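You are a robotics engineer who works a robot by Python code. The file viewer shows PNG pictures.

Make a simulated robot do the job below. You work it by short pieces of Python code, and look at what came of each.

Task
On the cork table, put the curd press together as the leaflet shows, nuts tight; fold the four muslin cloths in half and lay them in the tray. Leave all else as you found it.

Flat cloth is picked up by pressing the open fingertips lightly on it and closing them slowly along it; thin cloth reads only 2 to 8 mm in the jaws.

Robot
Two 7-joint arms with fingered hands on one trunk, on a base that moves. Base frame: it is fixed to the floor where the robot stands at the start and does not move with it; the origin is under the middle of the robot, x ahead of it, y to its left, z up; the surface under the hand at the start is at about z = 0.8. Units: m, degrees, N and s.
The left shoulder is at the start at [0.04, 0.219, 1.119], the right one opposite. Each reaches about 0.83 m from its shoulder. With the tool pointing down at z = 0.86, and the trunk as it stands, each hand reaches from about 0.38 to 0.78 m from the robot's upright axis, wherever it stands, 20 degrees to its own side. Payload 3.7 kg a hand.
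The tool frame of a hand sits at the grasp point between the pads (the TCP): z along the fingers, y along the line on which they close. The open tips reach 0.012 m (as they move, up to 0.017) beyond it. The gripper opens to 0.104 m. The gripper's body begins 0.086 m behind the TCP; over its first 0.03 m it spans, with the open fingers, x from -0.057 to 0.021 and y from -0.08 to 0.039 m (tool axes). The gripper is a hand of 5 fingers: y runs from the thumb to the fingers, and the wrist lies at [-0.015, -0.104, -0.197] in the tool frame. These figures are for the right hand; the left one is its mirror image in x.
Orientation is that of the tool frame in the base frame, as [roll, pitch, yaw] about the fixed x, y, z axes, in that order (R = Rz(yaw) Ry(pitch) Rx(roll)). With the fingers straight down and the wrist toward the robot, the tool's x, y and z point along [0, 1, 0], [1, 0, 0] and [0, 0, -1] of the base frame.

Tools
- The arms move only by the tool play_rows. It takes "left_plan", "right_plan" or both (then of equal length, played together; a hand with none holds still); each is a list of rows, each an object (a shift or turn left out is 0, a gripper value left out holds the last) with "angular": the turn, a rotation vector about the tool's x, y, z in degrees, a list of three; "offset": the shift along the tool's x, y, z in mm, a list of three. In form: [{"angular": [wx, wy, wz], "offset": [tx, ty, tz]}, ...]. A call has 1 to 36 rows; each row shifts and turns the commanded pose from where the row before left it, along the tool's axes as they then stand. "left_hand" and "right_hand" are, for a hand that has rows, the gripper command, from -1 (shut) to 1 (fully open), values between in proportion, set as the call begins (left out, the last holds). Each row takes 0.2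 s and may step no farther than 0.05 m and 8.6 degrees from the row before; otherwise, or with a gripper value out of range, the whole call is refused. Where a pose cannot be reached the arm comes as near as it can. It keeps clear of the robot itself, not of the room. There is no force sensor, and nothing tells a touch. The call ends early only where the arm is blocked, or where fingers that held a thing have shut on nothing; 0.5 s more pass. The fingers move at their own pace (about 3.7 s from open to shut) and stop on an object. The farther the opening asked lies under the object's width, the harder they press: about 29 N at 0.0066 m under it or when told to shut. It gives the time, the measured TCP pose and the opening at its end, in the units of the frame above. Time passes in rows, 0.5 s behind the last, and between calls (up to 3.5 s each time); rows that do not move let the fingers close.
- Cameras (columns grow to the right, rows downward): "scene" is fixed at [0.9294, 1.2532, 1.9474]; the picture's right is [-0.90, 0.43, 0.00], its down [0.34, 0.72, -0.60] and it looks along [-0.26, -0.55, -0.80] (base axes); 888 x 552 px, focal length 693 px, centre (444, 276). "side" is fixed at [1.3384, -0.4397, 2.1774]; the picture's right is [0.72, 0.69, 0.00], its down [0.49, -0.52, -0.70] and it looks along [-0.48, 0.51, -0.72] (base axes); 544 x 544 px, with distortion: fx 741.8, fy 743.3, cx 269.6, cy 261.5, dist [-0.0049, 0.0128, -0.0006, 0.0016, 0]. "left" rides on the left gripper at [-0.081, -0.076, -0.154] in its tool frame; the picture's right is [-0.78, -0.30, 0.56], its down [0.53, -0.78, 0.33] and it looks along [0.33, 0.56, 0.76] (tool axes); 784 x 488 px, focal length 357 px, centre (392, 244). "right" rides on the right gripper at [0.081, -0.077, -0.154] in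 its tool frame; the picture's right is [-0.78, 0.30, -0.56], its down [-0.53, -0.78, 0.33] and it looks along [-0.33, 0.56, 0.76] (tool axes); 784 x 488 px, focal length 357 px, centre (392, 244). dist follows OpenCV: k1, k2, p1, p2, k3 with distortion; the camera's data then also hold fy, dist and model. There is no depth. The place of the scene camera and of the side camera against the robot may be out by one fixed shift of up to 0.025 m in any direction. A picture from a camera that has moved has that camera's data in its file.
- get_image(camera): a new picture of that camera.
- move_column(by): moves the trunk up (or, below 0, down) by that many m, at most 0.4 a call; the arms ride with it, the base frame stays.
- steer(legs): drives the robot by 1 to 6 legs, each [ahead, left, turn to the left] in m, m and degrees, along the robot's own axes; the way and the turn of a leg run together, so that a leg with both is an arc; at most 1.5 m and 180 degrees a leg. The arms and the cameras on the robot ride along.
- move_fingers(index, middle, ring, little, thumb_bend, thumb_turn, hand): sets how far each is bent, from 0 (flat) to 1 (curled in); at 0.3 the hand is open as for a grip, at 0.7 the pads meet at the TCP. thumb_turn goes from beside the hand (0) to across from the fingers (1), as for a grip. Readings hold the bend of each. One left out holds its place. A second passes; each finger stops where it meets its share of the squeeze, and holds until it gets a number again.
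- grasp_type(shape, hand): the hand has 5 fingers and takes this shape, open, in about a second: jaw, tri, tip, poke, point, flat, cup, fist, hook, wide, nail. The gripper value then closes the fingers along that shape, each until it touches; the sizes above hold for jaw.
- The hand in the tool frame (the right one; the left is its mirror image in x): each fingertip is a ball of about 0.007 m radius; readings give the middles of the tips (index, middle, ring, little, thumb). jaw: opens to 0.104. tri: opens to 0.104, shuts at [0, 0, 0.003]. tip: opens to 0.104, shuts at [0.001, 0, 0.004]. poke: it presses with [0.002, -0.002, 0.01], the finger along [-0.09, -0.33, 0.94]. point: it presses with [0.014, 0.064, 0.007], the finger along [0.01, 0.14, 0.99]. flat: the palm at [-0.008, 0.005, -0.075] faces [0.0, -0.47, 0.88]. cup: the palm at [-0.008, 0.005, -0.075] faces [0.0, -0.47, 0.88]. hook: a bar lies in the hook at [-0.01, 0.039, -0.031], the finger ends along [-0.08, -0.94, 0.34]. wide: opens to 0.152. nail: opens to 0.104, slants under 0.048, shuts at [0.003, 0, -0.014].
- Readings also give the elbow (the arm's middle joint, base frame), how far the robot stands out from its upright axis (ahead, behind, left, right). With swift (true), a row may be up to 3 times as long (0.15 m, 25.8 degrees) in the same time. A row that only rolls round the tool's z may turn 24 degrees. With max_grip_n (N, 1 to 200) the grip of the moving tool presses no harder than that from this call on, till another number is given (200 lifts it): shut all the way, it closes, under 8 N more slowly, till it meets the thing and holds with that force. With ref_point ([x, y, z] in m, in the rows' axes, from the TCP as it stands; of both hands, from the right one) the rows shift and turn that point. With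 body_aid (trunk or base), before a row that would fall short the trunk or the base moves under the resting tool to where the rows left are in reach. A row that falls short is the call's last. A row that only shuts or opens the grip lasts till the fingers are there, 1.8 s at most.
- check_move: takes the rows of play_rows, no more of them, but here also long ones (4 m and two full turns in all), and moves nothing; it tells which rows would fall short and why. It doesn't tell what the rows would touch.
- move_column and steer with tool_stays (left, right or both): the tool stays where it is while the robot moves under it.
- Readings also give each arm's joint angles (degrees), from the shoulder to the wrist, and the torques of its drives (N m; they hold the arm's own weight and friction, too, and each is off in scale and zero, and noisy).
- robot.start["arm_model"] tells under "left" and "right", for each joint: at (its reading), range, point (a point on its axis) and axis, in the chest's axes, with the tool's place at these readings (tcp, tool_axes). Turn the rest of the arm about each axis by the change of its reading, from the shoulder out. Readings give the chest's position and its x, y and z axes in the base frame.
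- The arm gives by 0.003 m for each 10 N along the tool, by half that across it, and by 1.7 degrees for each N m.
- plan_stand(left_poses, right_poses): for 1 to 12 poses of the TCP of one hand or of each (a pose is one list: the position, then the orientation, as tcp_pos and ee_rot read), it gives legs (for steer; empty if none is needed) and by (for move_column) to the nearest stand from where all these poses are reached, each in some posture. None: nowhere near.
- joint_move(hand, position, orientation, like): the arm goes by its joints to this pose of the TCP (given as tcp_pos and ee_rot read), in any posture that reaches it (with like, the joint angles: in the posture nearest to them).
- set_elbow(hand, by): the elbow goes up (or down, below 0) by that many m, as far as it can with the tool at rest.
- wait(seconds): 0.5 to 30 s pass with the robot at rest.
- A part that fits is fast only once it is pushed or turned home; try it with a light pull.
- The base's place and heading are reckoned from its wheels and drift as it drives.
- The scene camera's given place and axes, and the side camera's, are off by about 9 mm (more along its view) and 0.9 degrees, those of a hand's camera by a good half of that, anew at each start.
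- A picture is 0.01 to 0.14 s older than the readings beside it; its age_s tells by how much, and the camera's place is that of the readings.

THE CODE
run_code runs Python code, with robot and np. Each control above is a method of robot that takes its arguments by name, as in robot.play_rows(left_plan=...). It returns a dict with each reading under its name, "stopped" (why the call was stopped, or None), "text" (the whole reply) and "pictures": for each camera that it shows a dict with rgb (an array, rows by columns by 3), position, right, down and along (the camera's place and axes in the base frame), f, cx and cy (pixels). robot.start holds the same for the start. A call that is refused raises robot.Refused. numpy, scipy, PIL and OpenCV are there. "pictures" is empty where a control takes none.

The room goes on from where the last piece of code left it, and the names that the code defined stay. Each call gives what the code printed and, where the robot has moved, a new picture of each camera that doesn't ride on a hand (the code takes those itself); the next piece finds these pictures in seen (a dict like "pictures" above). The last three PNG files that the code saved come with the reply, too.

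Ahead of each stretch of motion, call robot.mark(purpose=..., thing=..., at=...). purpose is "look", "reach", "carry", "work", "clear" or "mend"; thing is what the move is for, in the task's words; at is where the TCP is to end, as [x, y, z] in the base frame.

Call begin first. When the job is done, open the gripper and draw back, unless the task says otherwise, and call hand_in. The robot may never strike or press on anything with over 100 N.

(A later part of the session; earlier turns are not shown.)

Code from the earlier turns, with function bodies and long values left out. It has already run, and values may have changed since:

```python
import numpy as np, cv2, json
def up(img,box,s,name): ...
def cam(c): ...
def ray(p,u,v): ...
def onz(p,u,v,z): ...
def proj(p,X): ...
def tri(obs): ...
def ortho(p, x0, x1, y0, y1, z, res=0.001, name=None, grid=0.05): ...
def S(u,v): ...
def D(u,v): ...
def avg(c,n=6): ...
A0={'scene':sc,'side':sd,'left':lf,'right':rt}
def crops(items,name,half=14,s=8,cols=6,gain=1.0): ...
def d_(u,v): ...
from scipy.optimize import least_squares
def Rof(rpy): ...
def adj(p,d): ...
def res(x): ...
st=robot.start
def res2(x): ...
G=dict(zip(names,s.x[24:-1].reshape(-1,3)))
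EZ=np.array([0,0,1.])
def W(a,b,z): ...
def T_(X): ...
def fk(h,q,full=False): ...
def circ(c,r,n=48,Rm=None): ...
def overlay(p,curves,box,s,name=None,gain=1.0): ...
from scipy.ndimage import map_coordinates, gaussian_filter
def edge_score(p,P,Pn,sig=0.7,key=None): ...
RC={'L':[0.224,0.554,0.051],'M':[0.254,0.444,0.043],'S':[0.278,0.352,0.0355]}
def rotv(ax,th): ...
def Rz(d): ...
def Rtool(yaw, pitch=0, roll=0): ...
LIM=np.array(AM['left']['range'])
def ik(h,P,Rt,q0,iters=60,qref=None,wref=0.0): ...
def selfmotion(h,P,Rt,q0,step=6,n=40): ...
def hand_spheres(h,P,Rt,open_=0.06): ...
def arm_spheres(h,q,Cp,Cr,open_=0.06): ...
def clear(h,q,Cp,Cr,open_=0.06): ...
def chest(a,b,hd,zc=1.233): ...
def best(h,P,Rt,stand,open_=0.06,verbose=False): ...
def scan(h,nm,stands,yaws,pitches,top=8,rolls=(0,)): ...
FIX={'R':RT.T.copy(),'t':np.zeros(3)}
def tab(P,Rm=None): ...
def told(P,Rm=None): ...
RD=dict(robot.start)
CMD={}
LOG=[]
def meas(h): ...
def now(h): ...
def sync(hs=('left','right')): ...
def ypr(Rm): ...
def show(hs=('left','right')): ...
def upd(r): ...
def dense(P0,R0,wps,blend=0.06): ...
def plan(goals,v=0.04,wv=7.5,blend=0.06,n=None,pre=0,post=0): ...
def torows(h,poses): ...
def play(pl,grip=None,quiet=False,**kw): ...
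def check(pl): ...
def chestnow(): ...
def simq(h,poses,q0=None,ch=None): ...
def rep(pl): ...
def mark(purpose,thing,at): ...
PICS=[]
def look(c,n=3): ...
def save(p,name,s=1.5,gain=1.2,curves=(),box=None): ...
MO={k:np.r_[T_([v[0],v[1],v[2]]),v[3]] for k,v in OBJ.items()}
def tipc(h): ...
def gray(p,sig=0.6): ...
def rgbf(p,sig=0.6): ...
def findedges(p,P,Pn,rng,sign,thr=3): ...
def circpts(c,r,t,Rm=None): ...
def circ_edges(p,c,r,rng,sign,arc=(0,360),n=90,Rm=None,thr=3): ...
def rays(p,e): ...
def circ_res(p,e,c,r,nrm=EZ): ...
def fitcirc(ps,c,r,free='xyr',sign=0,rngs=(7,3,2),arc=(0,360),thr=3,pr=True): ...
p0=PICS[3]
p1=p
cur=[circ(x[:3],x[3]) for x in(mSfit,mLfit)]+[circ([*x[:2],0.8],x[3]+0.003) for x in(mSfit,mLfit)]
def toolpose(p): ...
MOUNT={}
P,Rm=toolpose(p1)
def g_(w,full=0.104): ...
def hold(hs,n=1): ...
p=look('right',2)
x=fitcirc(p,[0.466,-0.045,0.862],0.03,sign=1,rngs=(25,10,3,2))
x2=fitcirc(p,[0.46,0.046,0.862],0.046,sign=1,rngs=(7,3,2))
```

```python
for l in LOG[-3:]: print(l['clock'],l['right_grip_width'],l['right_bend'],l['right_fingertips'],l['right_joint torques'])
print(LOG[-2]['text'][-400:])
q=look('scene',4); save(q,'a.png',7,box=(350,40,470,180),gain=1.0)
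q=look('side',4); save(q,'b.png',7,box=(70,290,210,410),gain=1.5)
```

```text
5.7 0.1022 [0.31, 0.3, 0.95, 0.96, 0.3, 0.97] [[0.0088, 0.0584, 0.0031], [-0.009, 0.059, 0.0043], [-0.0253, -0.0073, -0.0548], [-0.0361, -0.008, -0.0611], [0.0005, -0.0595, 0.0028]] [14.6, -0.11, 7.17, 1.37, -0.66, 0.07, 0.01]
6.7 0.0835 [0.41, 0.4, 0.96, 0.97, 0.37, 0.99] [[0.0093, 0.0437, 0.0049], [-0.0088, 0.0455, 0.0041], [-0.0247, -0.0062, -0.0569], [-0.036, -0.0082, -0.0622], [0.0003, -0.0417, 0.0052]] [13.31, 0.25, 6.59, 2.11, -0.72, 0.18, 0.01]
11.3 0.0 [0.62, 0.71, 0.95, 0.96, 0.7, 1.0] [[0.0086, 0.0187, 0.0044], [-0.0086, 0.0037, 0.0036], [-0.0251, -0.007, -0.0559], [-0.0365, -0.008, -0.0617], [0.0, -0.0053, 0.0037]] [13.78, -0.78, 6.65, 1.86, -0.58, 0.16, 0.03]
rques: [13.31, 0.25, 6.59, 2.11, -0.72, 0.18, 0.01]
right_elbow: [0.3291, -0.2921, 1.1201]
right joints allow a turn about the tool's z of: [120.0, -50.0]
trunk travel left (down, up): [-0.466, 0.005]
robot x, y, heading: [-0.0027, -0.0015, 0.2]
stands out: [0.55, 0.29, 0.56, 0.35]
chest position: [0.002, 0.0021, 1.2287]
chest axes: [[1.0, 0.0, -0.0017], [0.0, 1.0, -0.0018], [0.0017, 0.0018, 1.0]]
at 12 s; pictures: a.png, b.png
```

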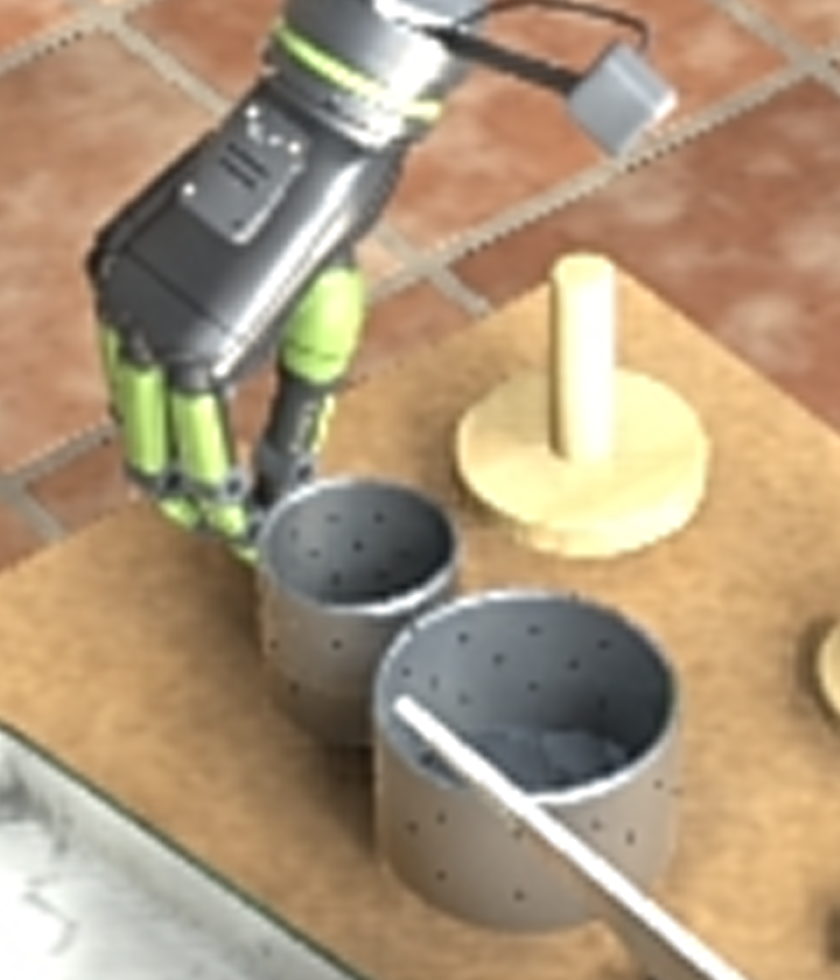

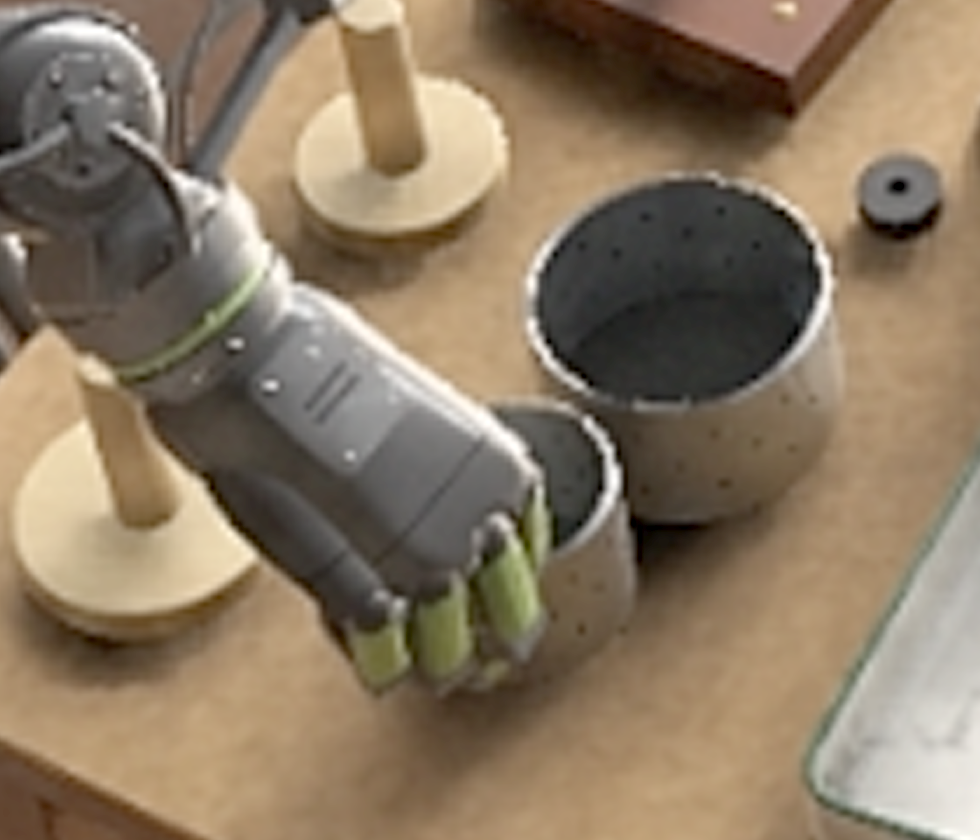

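```python
mark('mend','small mould',[0.456,-0.044,0.843])
play(plan({'right':[([0.465,-0.094,0.885],Rtool(0))]},v=0.015),grip={'right':1})
print(RD['right_grip_width'],RD['right_bend'],RD['right_fingertips'])
play(plan({'right':[([0.457,-0.045,0.888],Rtool(0))]},v=0.015))
print(RD['right_grip_width'],RD['right_bend'],RD['right_fingertips'])
pa=look('right',2); x=fitcirc(pa,[0.456,-0.043,0.862],0.03,sign=1); x2=fitcirc(pa,[0.46,0.046,0.862],0.046,sign=1)
x=fitcirc([p,pa],x[:3],x[3],'xyzr',sign=1);x2=fitcirc([p,pa,p1],x2[:3],x2[3],'xyzr',sign=1)
save(pa,'a.png',1.6,curves=[circ(x[:3],x[3]),circ(x2[:3],x2[3]),tipc('right')])
```

```text
right [ 0.4652 -0.094   0.8855] [-0.1  0.1  0.1] err mm [ 0.2 -0.   0.5] w 0.0979 q [73.5, 18.3, -98.1, 101.2, 34.6, -70.6, 80.4] elb [ 0.245 -0.376  1.139]
base [-0.003 -0.001] -14.8 chest z 1.2287 t 13.5
0.0979 [0.31, 0.3, 0.95, 0.96, 0.34, 0.97] [[0.0084, 0.0571, 0.003], [-0.009, 0.0589, 0.0044], [-0.0253, -0.0068, -0.055], [-0.0365, -0.008, -0.0617], [-0.0001, -0.0593, 0.0016]]
right [ 0.4574 -0.0451  0.8879] [-0.1  0.1  0.1] err mm [ 0.4 -0.1 -0.1] w 0.0979 q [72.8, 10.7, -98.2, 99.1, 33.8, -75.0, 84.0] elb [ 0.262 -0.337  1.134]
base [-0.003 -0.001] -14.8 chest z 1.2295 t 15.2
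0.0979 [0.31, 0.3, 0.95, 0.96, 0.34, 0.97] [[0.0084, 0.0571, 0.003], [-0.009, 0.0589, 0.0044], [-0.0253, -0.0068, -0.055], [-0.0365, -0.008, -0.0617], [-0.0001, -0.0593, 0.0016]]
  fit [ 0.4565 -0.0415  0.862   0.03  ] n 90 inl 90 med 0.13
  fit [0.4598 0.0472 0.862  0.046 ] n 88 inl 73 med 0.23
  fit [ 0.459  -0.0442  0.856   0.0311] n 180 inl 159 med 0.18
  fit [0.4624 0.0467 0.8562 0.0469] n 228 inl 223 med 0.16
at 16 s; pictures: scene, side, a.png
```

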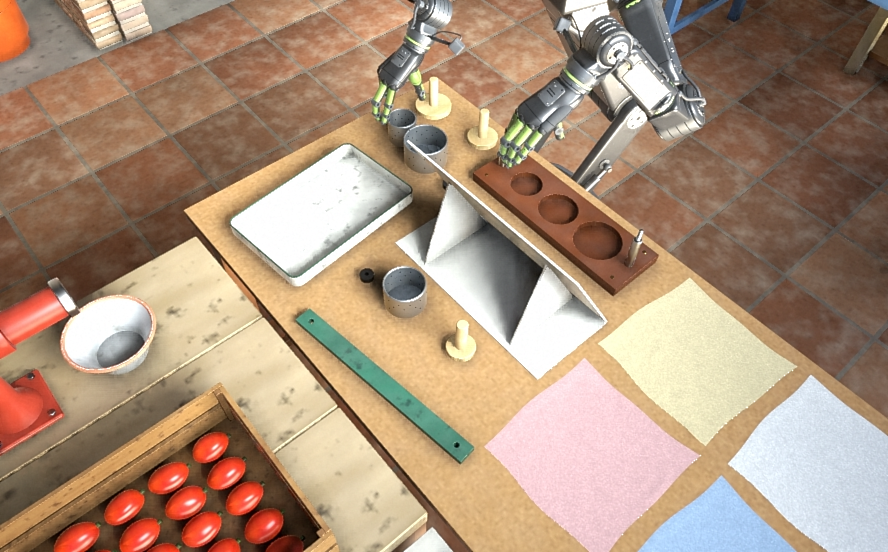

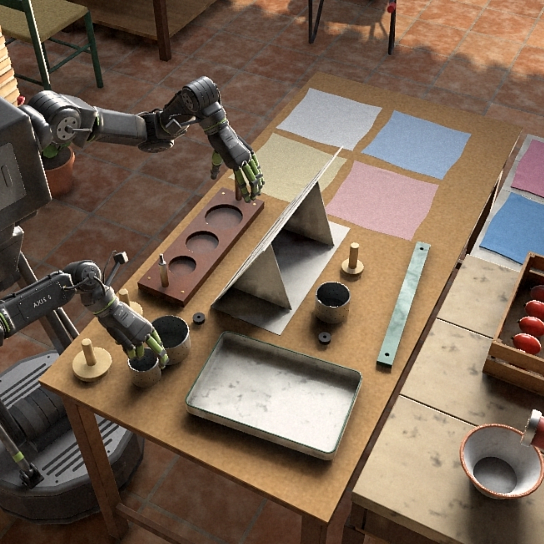

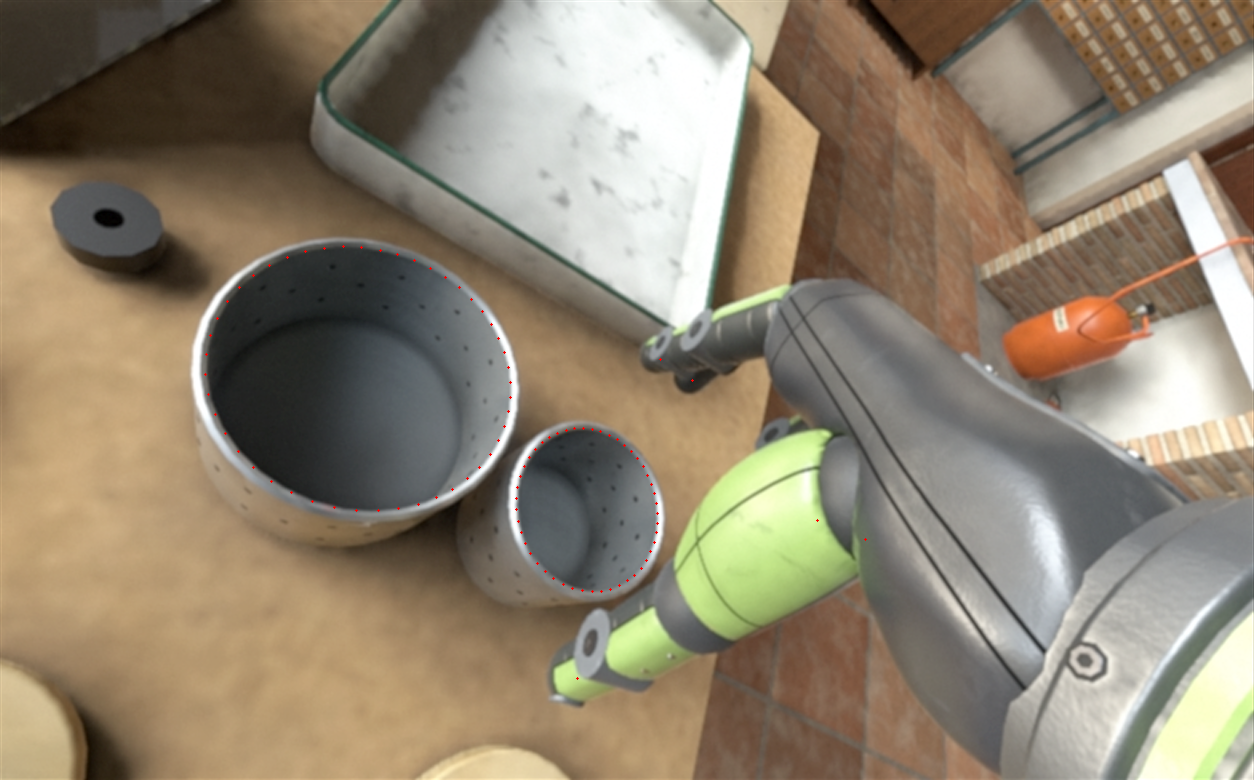

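```python
mark('mend','small mould',[0.4585,-0.042,0.839])
play(plan({'right':[([0.4585,-0.042,0.839],Rtool(0))]},v=0.02))
play(hold('right',1),grip={'right':g_(0.078)},max_grip_n=10)
def fing(h): print(RD[h+'_grip_width'],RD[h+'_bend'],RD[h+'_fingertips'])
fing('right')
pb=look('right',2); x=fitcirc(pb,[0.459,-0.044,0.856],0.031,sign=1)
save(pb,'a.png',3.2,curves=[circ(x[:3],x[3]),tipc('right')],box=(230,150,600,450),gain=1.4)
```

```text
right [ 0.4587 -0.0425  0.8389] [-0.1  0.1  0.1] err mm [ 0.2 -0.5 -0.1] w 0.0979 q [68.6, 9.1, -101.6, 93.7, 29.1, -70.4, 85.5] elb [ 0.257 -0.328  1.109]
base [-0.003 -0.001] -14.8 chest z 1.2276 t 17.4
right [ 0.4586 -0.042   0.8391] [-0.   0.2  0.1] err mm [ 0.1 -0.   0.1] w 0.0785 q [68.6, 9.1, -101.6, 93.7, 29.1, -70.4, 85.5] elb [ 0.257 -0.328  1.109]
base [-0.003 -0.001] -14.8 chest z 1.2276 t 18.7
0.0785 [0.41, 0.4, 0.95, 0.96, 0.39, 0.99] [[0.0096, 0.0454, 0.0039], [-0.0095, 0.0465, 0.0045], [-0.0253, -0.0068, -0.055], [-0.0356, -0.0079, -0.061], [0.0001, -0.0457, 0.0026]]
  fit [ 0.4592 -0.0443  0.856   0.0309] n 61 inl 57 med 0.17
at 19 s; pictures: scene, side, a.png
```

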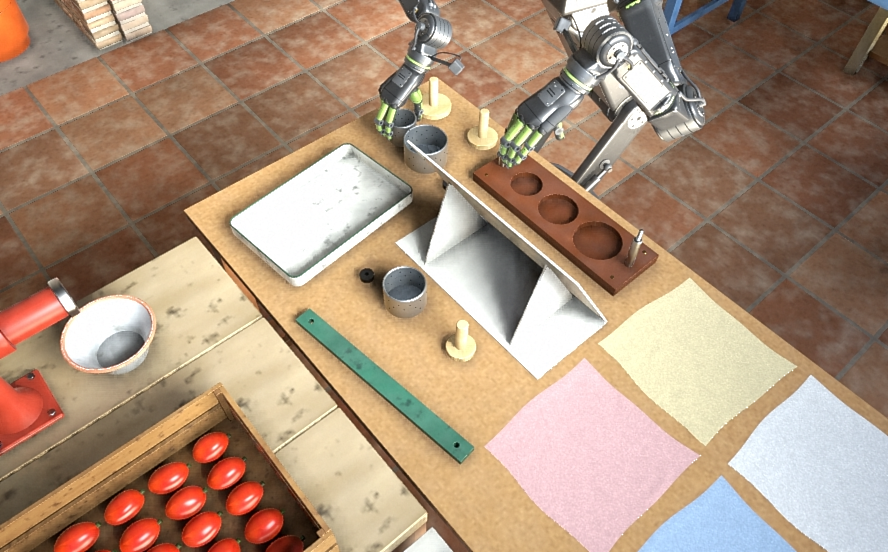

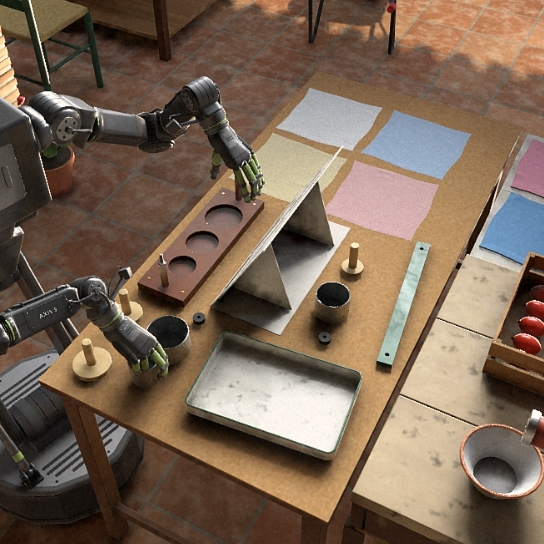

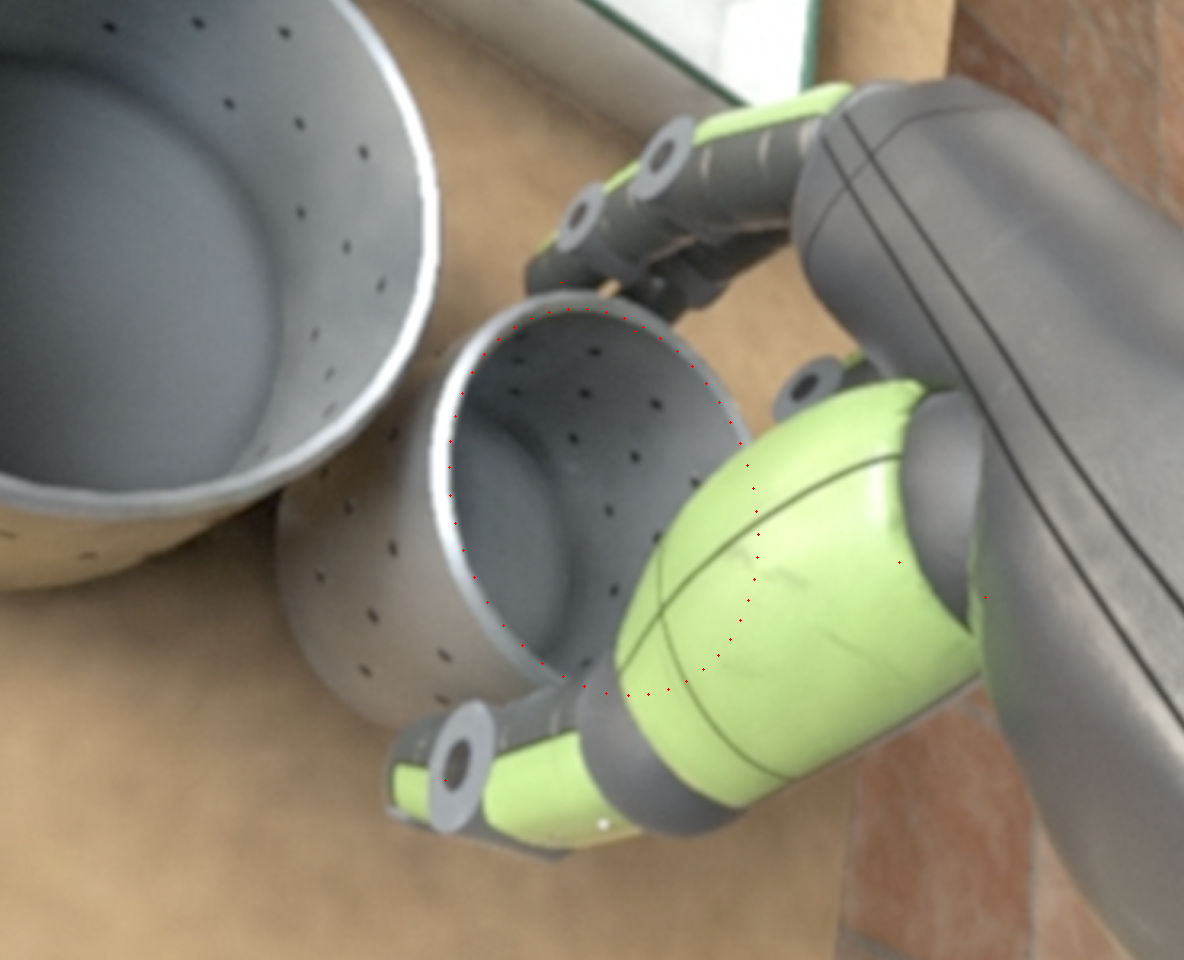

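```python
play(hold('right',1),grip={'right':g_(0.063)},max_grip_n=10)
fing('right')
pb=look('right',2); x=fitcirc(pb,[0.459,-0.044,0.856],0.031,sign=1)
save(pb,'a.png',3.2,curves=[circ(x[:3],x[3]),tipc('right')],box=(230,150,600,450),gain=1.4)
```

```text
right [ 0.4587 -0.0422  0.8391] [-0.   0.1  0.1] err mm [ 0.2 -0.2  0.1] w 0.0634 q [68.6, 9.1, -101.5, 93.7, 29.2, -70.4, 85.4] elb [ 0.257 -0.328  1.109]
base [-0.003 -0.001] -14.8 chest z 1.2276 t 20.0
0.0634 [0.47, 0.46, 0.99, 1.0, 0.45, 0.99] [[0.0088, 0.0368, 0.0038], [-0.0089, 0.0395, 0.0042], [-0.0254, -0.007, -0.0607], [-0.0357, -0.0072, -0.0672], [-0.0001, -0.0398, 0.0033]]
  fit [ 0.4604 -0.0446  0.856   0.031 ] n 61 inl 60 med 0.18
at 20 s; pictures: scene, side, a.png
```

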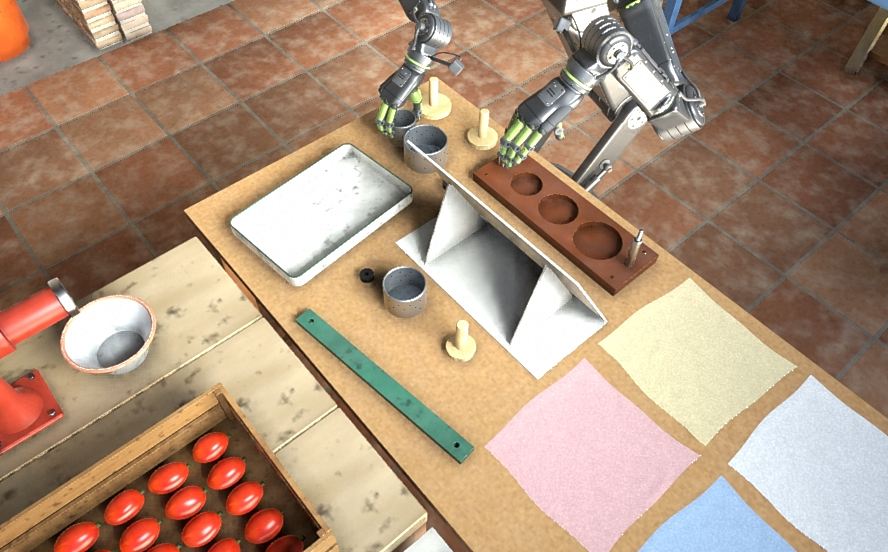

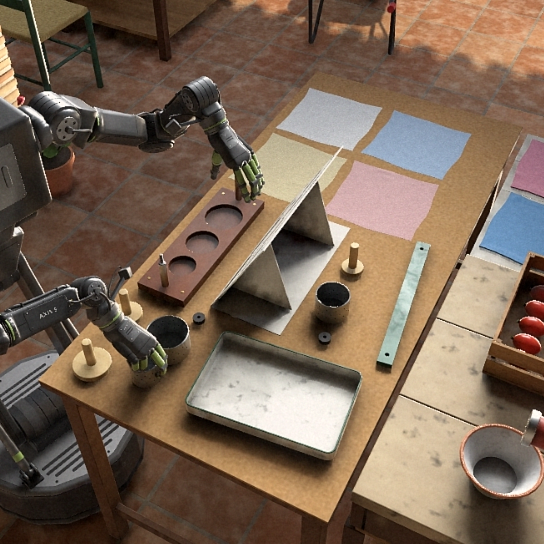

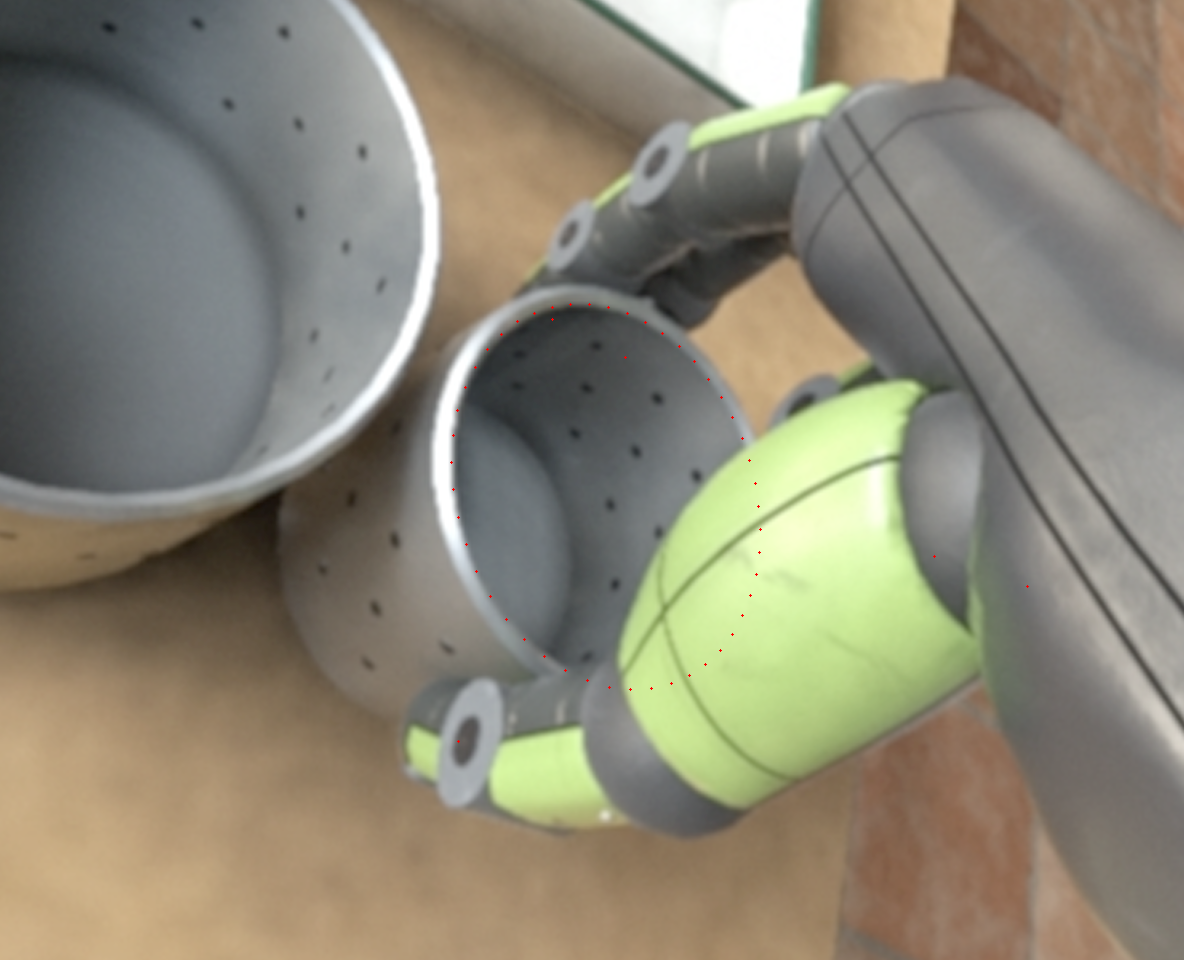

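```python
play(hold('right',1),grip={'right':g_(0.0595)},max_grip_n=10)
fing('right')
pb=look('right',2); x=fitcirc(pb,[0.460,-0.044,0.856],0.031,sign=1)
save(pb,'a.png',3.2,curves=[circ(x[:3],x[3]),circ([*x[:2],x[2]-0.06],0.034),tipc('right')],box=(230,150,600,450),gain=1.4)
```

```text
right [ 0.4584 -0.0421  0.8391] [-0.   0.2  0.1] err mm [-0.1 -0.1  0.1] w 0.0616 q [68.6, 9.1, -101.6, 93.7, 29.1, -70.4, 85.5] elb [ 0.257 -0.328  1.109]
base [-0.003 -0.001] -14.8 chest z 1.2276 t 20.8
0.0616 [0.47, 0.46, 1.0, 1.0, 0.46, 0.99] [[0.0088, 0.0368, 0.0038], [-0.0089, 0.0378, 0.0037], [-0.0253, -0.005, -0.0636], [-0.0373, -0.0049, -0.0695], [0.0, -0.0389, 0.0035]]
  fit [ 0.4601 -0.0444  0.856   0.0309] n 59 inl 57 med 0.16
at 21 s; pictures: scene, side, a.png
```

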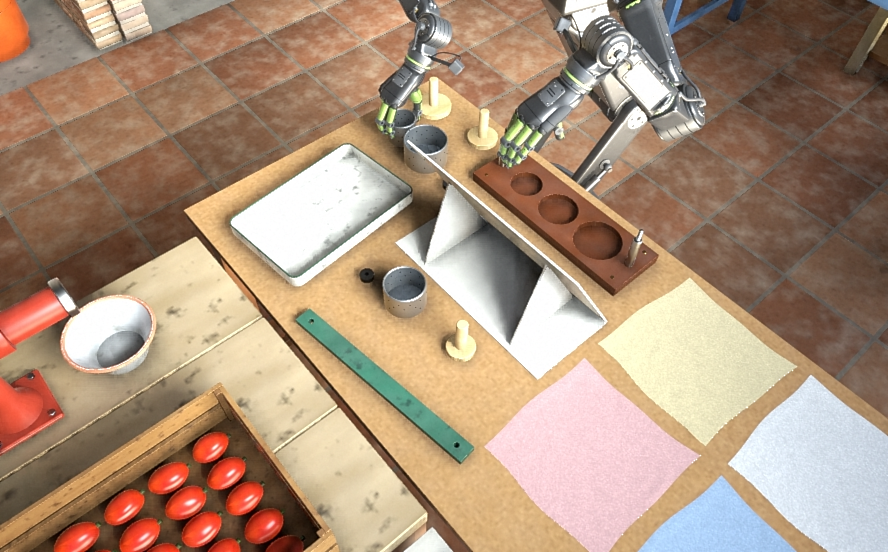

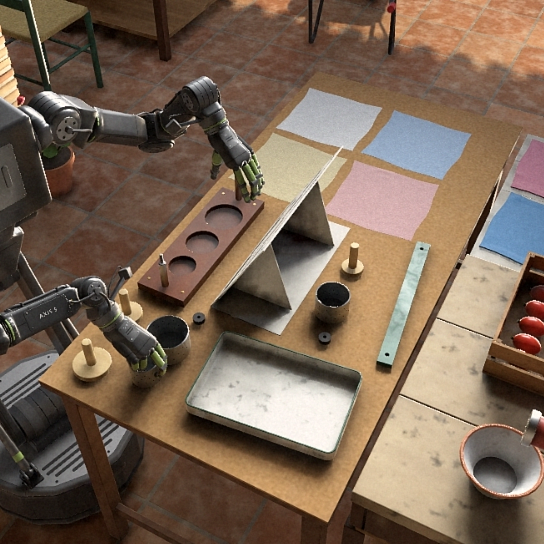

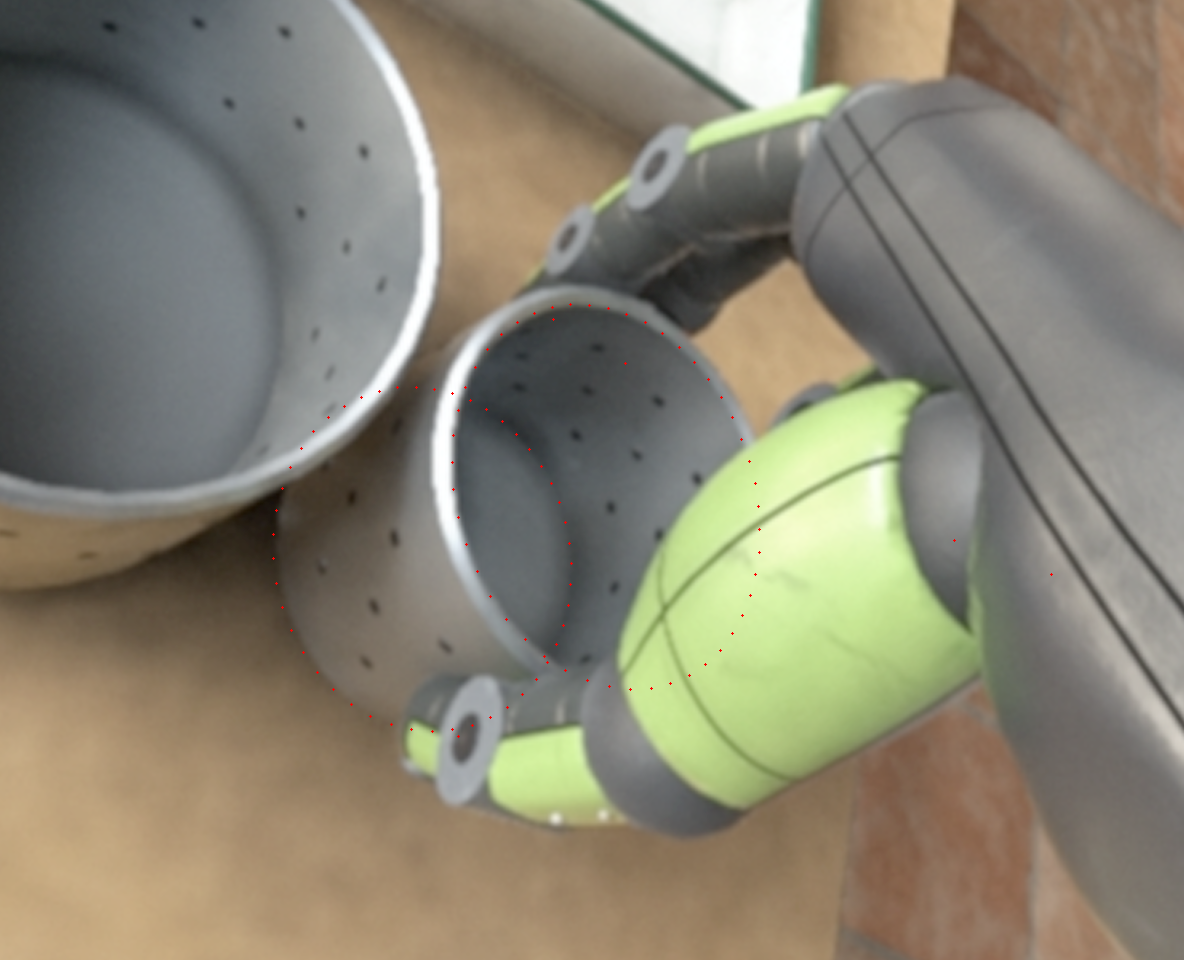

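```python
def inhand(p,X): P,Rm=toolpose(p); return Rm.T@(np.array(X)-P)
HS=inhand(pb,x[:3]); print(HS)
mark('carry','small mould',[0.36,0.268,0.88])
pl=plan({'right':[([0.4585,-0.044,0.94],Rtool(0)),([0.42,0.08,0.995],Rtool(10)),([0.362,0.272,0.995],Rtool(22)),([0.36,0.27,0.885],Rtool(22))],
         'left':[([0.42,0.45,1.07],Rtool(-25)),([0.35,0.58,1.04],Rtool(-50))]},v=0.035,blend=0.035)
rep(pl)
print(np.array([tab(p_[0]) for p_ in pl['right']]).round(3))
```

```text
[-0.00280149  0.00166183 -0.01697532]
right 18 rows; max ik err 0.1616 min leaflet clr 0.029 q end [ 48. -23. -90.  67.  16. -80.  63.] elbow end [ 0.22 -0.14  1.04] min margin 0
left 18 rows; max ik err 0.0002 min leaflet clr 0.081 q end [ -27.   59.   79.   75.   86. -115.  -71.] elbow end [0.11 0.49 1.1 ] min margin 0
right hand would fall short: row 12, 13, 14, 15 (row 12: joint 2 at its end (1 is at the shoulder); short by 0.022 m and 1.0 degrees; no clear posture reaches the last pose from here; it does with the base 0.0 m ahead and 0.1 to the left; it does with the tool turned by [24.0, 18.0, 0.0] degrees about the base axes; with body_aid the robot looks for a place from which the rows are in reach)
left fingertips at the last pose, as now bent (base frame): [[0.231, 0.612, 1.039], [0.242, 0.625, 1.038],
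[[ 0.458 -0.042  0.85 ]
 [ 0.459 -0.043  0.873]
 [ 0.458 -0.043  0.906]
 [ 0.455 -0.034  0.937]
 [ 0.448 -0.009  0.956]
 [ 0.439  0.02   0.968]
 [ 0.43   0.049  0.981]
 [ 0.42   0.079  0.991]
 [ 0.411  0.11   0.995]
 [ 0.401  0.142  0.995]
 [ 0.392  0.174  0.995]
 [ 0.382  0.205  0.995]
 [ 0.373  0.237  0.995]
 [ 0.364  0.265  0.983]
 [ 0.361  0.271  0.952]
 [ 0.361  0.271  0.919]
 [ 0.36   0.27   0.896]
 [ 0.36   0.27   0.885]]
at 21 s; pictures: scene, side
```

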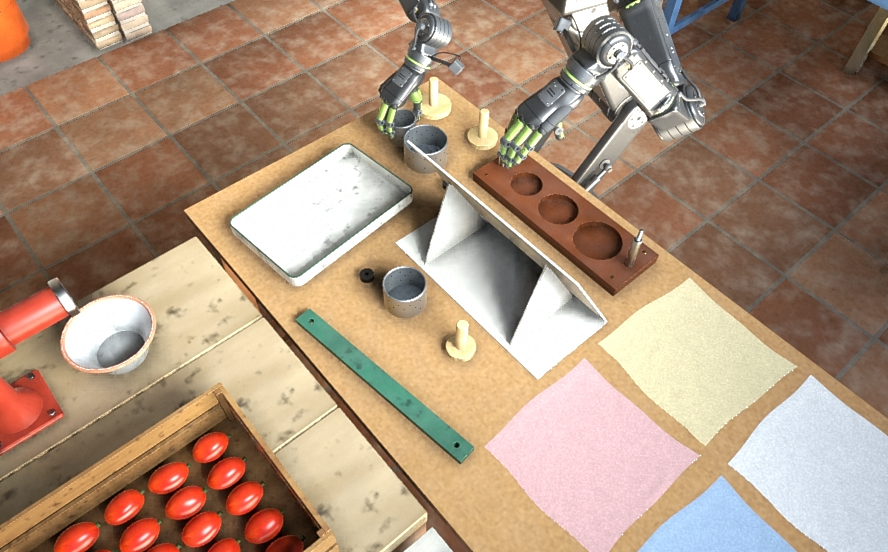

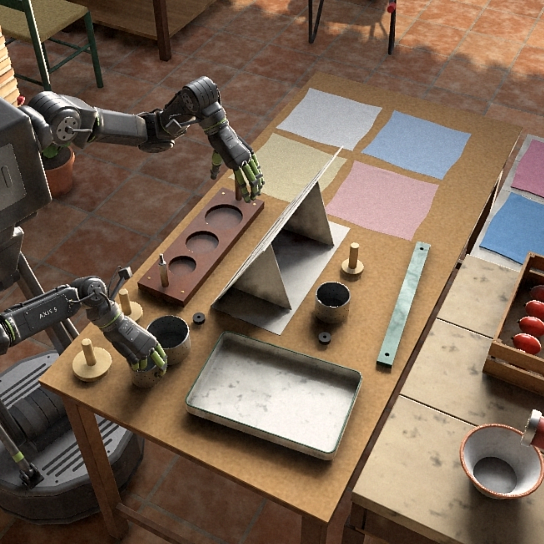

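```python
def track(h,q0,ch,poses,n=12):
    # min-norm tracking through table-frame poses
    Cp,Cr=ch; q=np.array(q0,float); p,r=fk(h,q); cur=(Cp+Cr@p,Cr@r); out=[]
    for P,Rm in poses:
        Pd,Rd=dense(cur[0],cur[1],[(P,Rm)],0); mg=999;cl=9;em=0
        for i in np.linspace(0,399,n+1)[1:].astype(int):
            q,e=ik(h,Cr.T@(Pd[i]-Cp),Cr.T@Rd[i].as_matrix(),q,30); em=max(em,e)
            m_=np.minimum(q-LIM[:,0],LIM[:,1]-q); 
            if m_.min()<mg: mg=m_.min();jm=m_.argmin()+1
            cl=min(cl,clear(h,q,Cp,Cr))
        out.append((q.copy(),round(em,3),round(mg),jm,round(cl,3),(Cp+Cr@fk(h,q,True)[2][3]).round(2))); cur=(np.array(P,float),Rm)
    return out
def ptrack(*a,**k):
    o=track(*a,**k)
    for x_ in o: print('    q',x_[0].round(0),'err',x_[1],'margin',x_[2],'j',x_[3],'clr',x_[4],'elb',x_[5])
    return o[-1][0]
for stand in[(0.0,0.08,5),(0.0,0.06,12),(-0.03,0.12,0)]:
    ch=chest(*stand,1.228); print(stand)
    ptrack('right',[80,15,-95,100,40,-80,80],ch,[([0.36,0.268,0.99],Rtool(25)),([0.36,0.268,0.85],Rtool(25))])
    ptrack('left',RD['left_joint angles'],ch,[([0.46,0.046,1.0],Rtool(-30)),([0.46,0.046,0.84],Rtool(-30)),([0.46,0.046,1.0],Rtool(-30)),([0.36,0.477,1.0],Rtool(0)),([0.36,0.477,0.85],Rtool(0))])
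```

```text
(0.0, 0.08, 5)
    q [ 81.  -4. -91. 103.  45. -90.  87.] err 0.0 margin 19 j 2 clr 0.024 elb [ 0.36 -0.07  1.18]
    q [  69.   -5. -105.   94.   30.  -77.   91.] err 0.0 margin 18 j 2 clr 0.064 elb [ 0.34 -0.07  1.11]
    q [ 52.   6. -54. 105.  32. -93.  32.] err 0.0 margin 8 j 4 clr 0.093 elb [0.28 0.34 1.04]
    q [ 38.  10. -62.  94.  21. -70.  31.] err 0.0 margin 23 j 6 clr 0.119 elb [0.22 0.35 0.99]
    q [ 52.   6. -54. 105.  32. -93.  32.] err 0.0 margin 22 j 6 clr 0.121 elb [0.28 0.34 1.04]
    q [-15.  73.  18. 128.  62. -69.  28.] err 0.0 margin 12 j 4 clr 0.081 elb [-0.01  0.6   1.14]
    q [-15.  60.  -2. 117.  42. -53.  24.] err 0.0 margin 17 j 4 clr 0.069 elb [-0.03  0.57  1.07]
(0.0, 0.06, 12)
    q [ 81.  -1. -90. 104.  45. -93.  90.] err 0.0 margin 22 j 2 clr 0.022 elb [ 0.39 -0.06  1.18]
    q [  69.   -1. -104.   94.   30.  -80.   95.] err 0.0 margin 22 j 2 clr 0.064 elb [ 0.37 -0.06  1.11]
    q [ 54.   2. -56. 101.  34. -90.  28.] err 0.0 margin 8 j 4 clr 0.101 elb [0.25 0.33 1.05]
    q [ 40.   6. -64.  90.  24. -68.  25.] err 0.0 margin 26 j 2 clr 0.119 elb [0.2  0.34 0.99]
    q [ 54.   2. -56. 101.  34. -90.  28.] err 0.0 margin 25 j 6 clr 0.121 elb [0.25 0.33 1.05]
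    q [ 17.  66. -10. 120.  61. -73.  21.] err 0.0 margin 18 j 4 clr 0.081 elb [-0.01  0.57  1.11]
    q [  3.  57. -16. 110.  45. -55.  16.] err 0.0 margin 24 j 4 clr 0.069 elb [-0.03  0.54  1.05]
(-0.03, 0.12, 0)
    q [ 82.  -1. -91. 103.  46. -84.  80.] err 0.0 margin 22 j 2 clr 0.045 elb [ 0.32 -0.08  1.18]
    q [  69.   -1. -104.   94.   30.  -72.   85.] err 0.0 margin 22 j 2 clr 0.064 elb [ 0.3  -0.07  1.11]
    q [ 55.   5. -53.  97.  30. -91.  33.] err 0.0 margin 11 j 4 clr 0.091 elb [0.27 0.35 1.05]
    q [ 41.   7. -61.  86.  20. -69.  33.] err 0.0 margin 25 j 6 clr 0.119 elb [0.22 0.36 1.  ]
    q [ 55.   5. -53.  97.  30. -91.  33.] err 0.0 margin 24 j 6 clr 0.121 elb [0.27 0.35 1.05]
    q [-12.  73.  14. 130.  57. -72.  37.] err 0.0 margin 11 j 4 clr 0.081 elb [0.01 0.64 1.14]
    q [-15.  59.  -4. 119.  36. -56.  33.] err 0.0 margin 14 j 4 clr 0.069 elb [-0.01  0.61  1.07]
at 21 s; pictures: none, as the robot has not moved
```

```python
def basenow():
    b=RD['robot x, y, heading']; return np.r_[tab([b[0],b[1],0])[:2],b[2]+np.degrees(np.arctan2(FIX['R'][1,0],FIX['R'][0,0]))]
def leg(fr,to):
    th=np.radians(to[2]-fr[2]); d=Rz(-fr[2])[:2,:2]@(np.array(to[:2])-fr[:2])
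    V=np.eye(2) if abs(th)<1e-4 else np.array([[np.sin(th),np.cos(th)-1],[1-np.cos(th),np.sin(th)]])/th
    w=np.linalg.solve(V,d); return [round(float(w[0]),4),round(float(w[1]),4),round(float(np.degrees(th)),2)]
def drive(*tos,**kw):
    fr=basenow();legs=[]
    for to in tos: legs.append(leg(fr,to)); fr=np.array(to,float)
    r=upd(robot.steer(legs=legs,**kw)); sync(); print('legs',legs); show(); return r
mark('carry','small mould',[0.36,0.268,0.88])
play(plan({'right':[([0.4585,-0.046,0.93],Rtool(0)),([0.43,-0.02,0.995],Rtool(3))]},v=0.03))
fing('right')
drive((0.0,0.08,5))
fing('right')
pr=look('right');pl_=look('left')
RCS={k:np.r_[T_([v[0],v[1],0.824]),v[2]] for k,v in RC.items()};print(RCS)
def presscurves(): return [circ(v[:3],v[3]) for v in RCS.values()]+[T_(G[k]) for k in G]
save(pr,'a.png',1.5,curves=presscurves());save(pl_,'b.png',1.5,curves=presscurves())
```

```text
right [ 0.4302 -0.0204  0.9949] [2.9 0.2 0. ] err mm [ 0.2 -0.4 -0.1] w 0.0616 q [82.9, 9.1, -90.1, 109.0, 46.0, -85.9, 83.1] elb [ 0.277 -0.333  1.19 ]
base [-0.003 -0.001] -14.8 chest z 1.2283 t 22.9
0.0616 [0.47, 0.46, 1.0, 1.0, 0.46, 0.99] [[0.0088, 0.0368, 0.0038], [-0.0089, 0.0378, 0.0037], [-0.0247, -0.0051, -0.0652], [-0.0368, -0.005, -0.0699], [0.0, -0.0389, 0.0035]]
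legs [[-0.0039, 0.0811, 19.8]]
left [0.3191 0.5718 1.0643] [ 5.4  0.3 -0.3] err mm [0. 0. 0.] w 0.1037 q [-2.8, 54.4, 41.4, 121.5, 64.9, -99.7, 5.8] elb [0.005 0.565 1.054]
right [0.4133 0.2096 0.9945] [23.1 -0.  -0.2] err mm [0. 0. 0.] w 0.0619 q [82.9, 8.8, -90.1, 108.7, 46.2, -86.1, 82.9] elb [ 0.379 -0.137  1.19 ]
base [0.005 0.076] 4.8 chest z 1.2284 t 24.9
0.0619 [0.47, 0.46, 1.0, 1.0, 0.46, 1.0] [[0.0088, 0.0368, 0.0038], [-0.0089, 0.0378, 0.0037], [-0.0257, -0.0048, -0.0651], [-0.0368, -0.005, -0.0699], [0.0, -0.0389, 0.0035]]
{'L': array([0.35975314, 0.47714744, 0.824     , 0.051     ]), 'M': array([0.36026082, 0.36313103, 0.824     , 0.043     ]), 'S': array([0.35963168, 0.2680542 , 0.824     , 0.0355    ])}
at 25 s; pictures: scene, side, a.png, b.png
```

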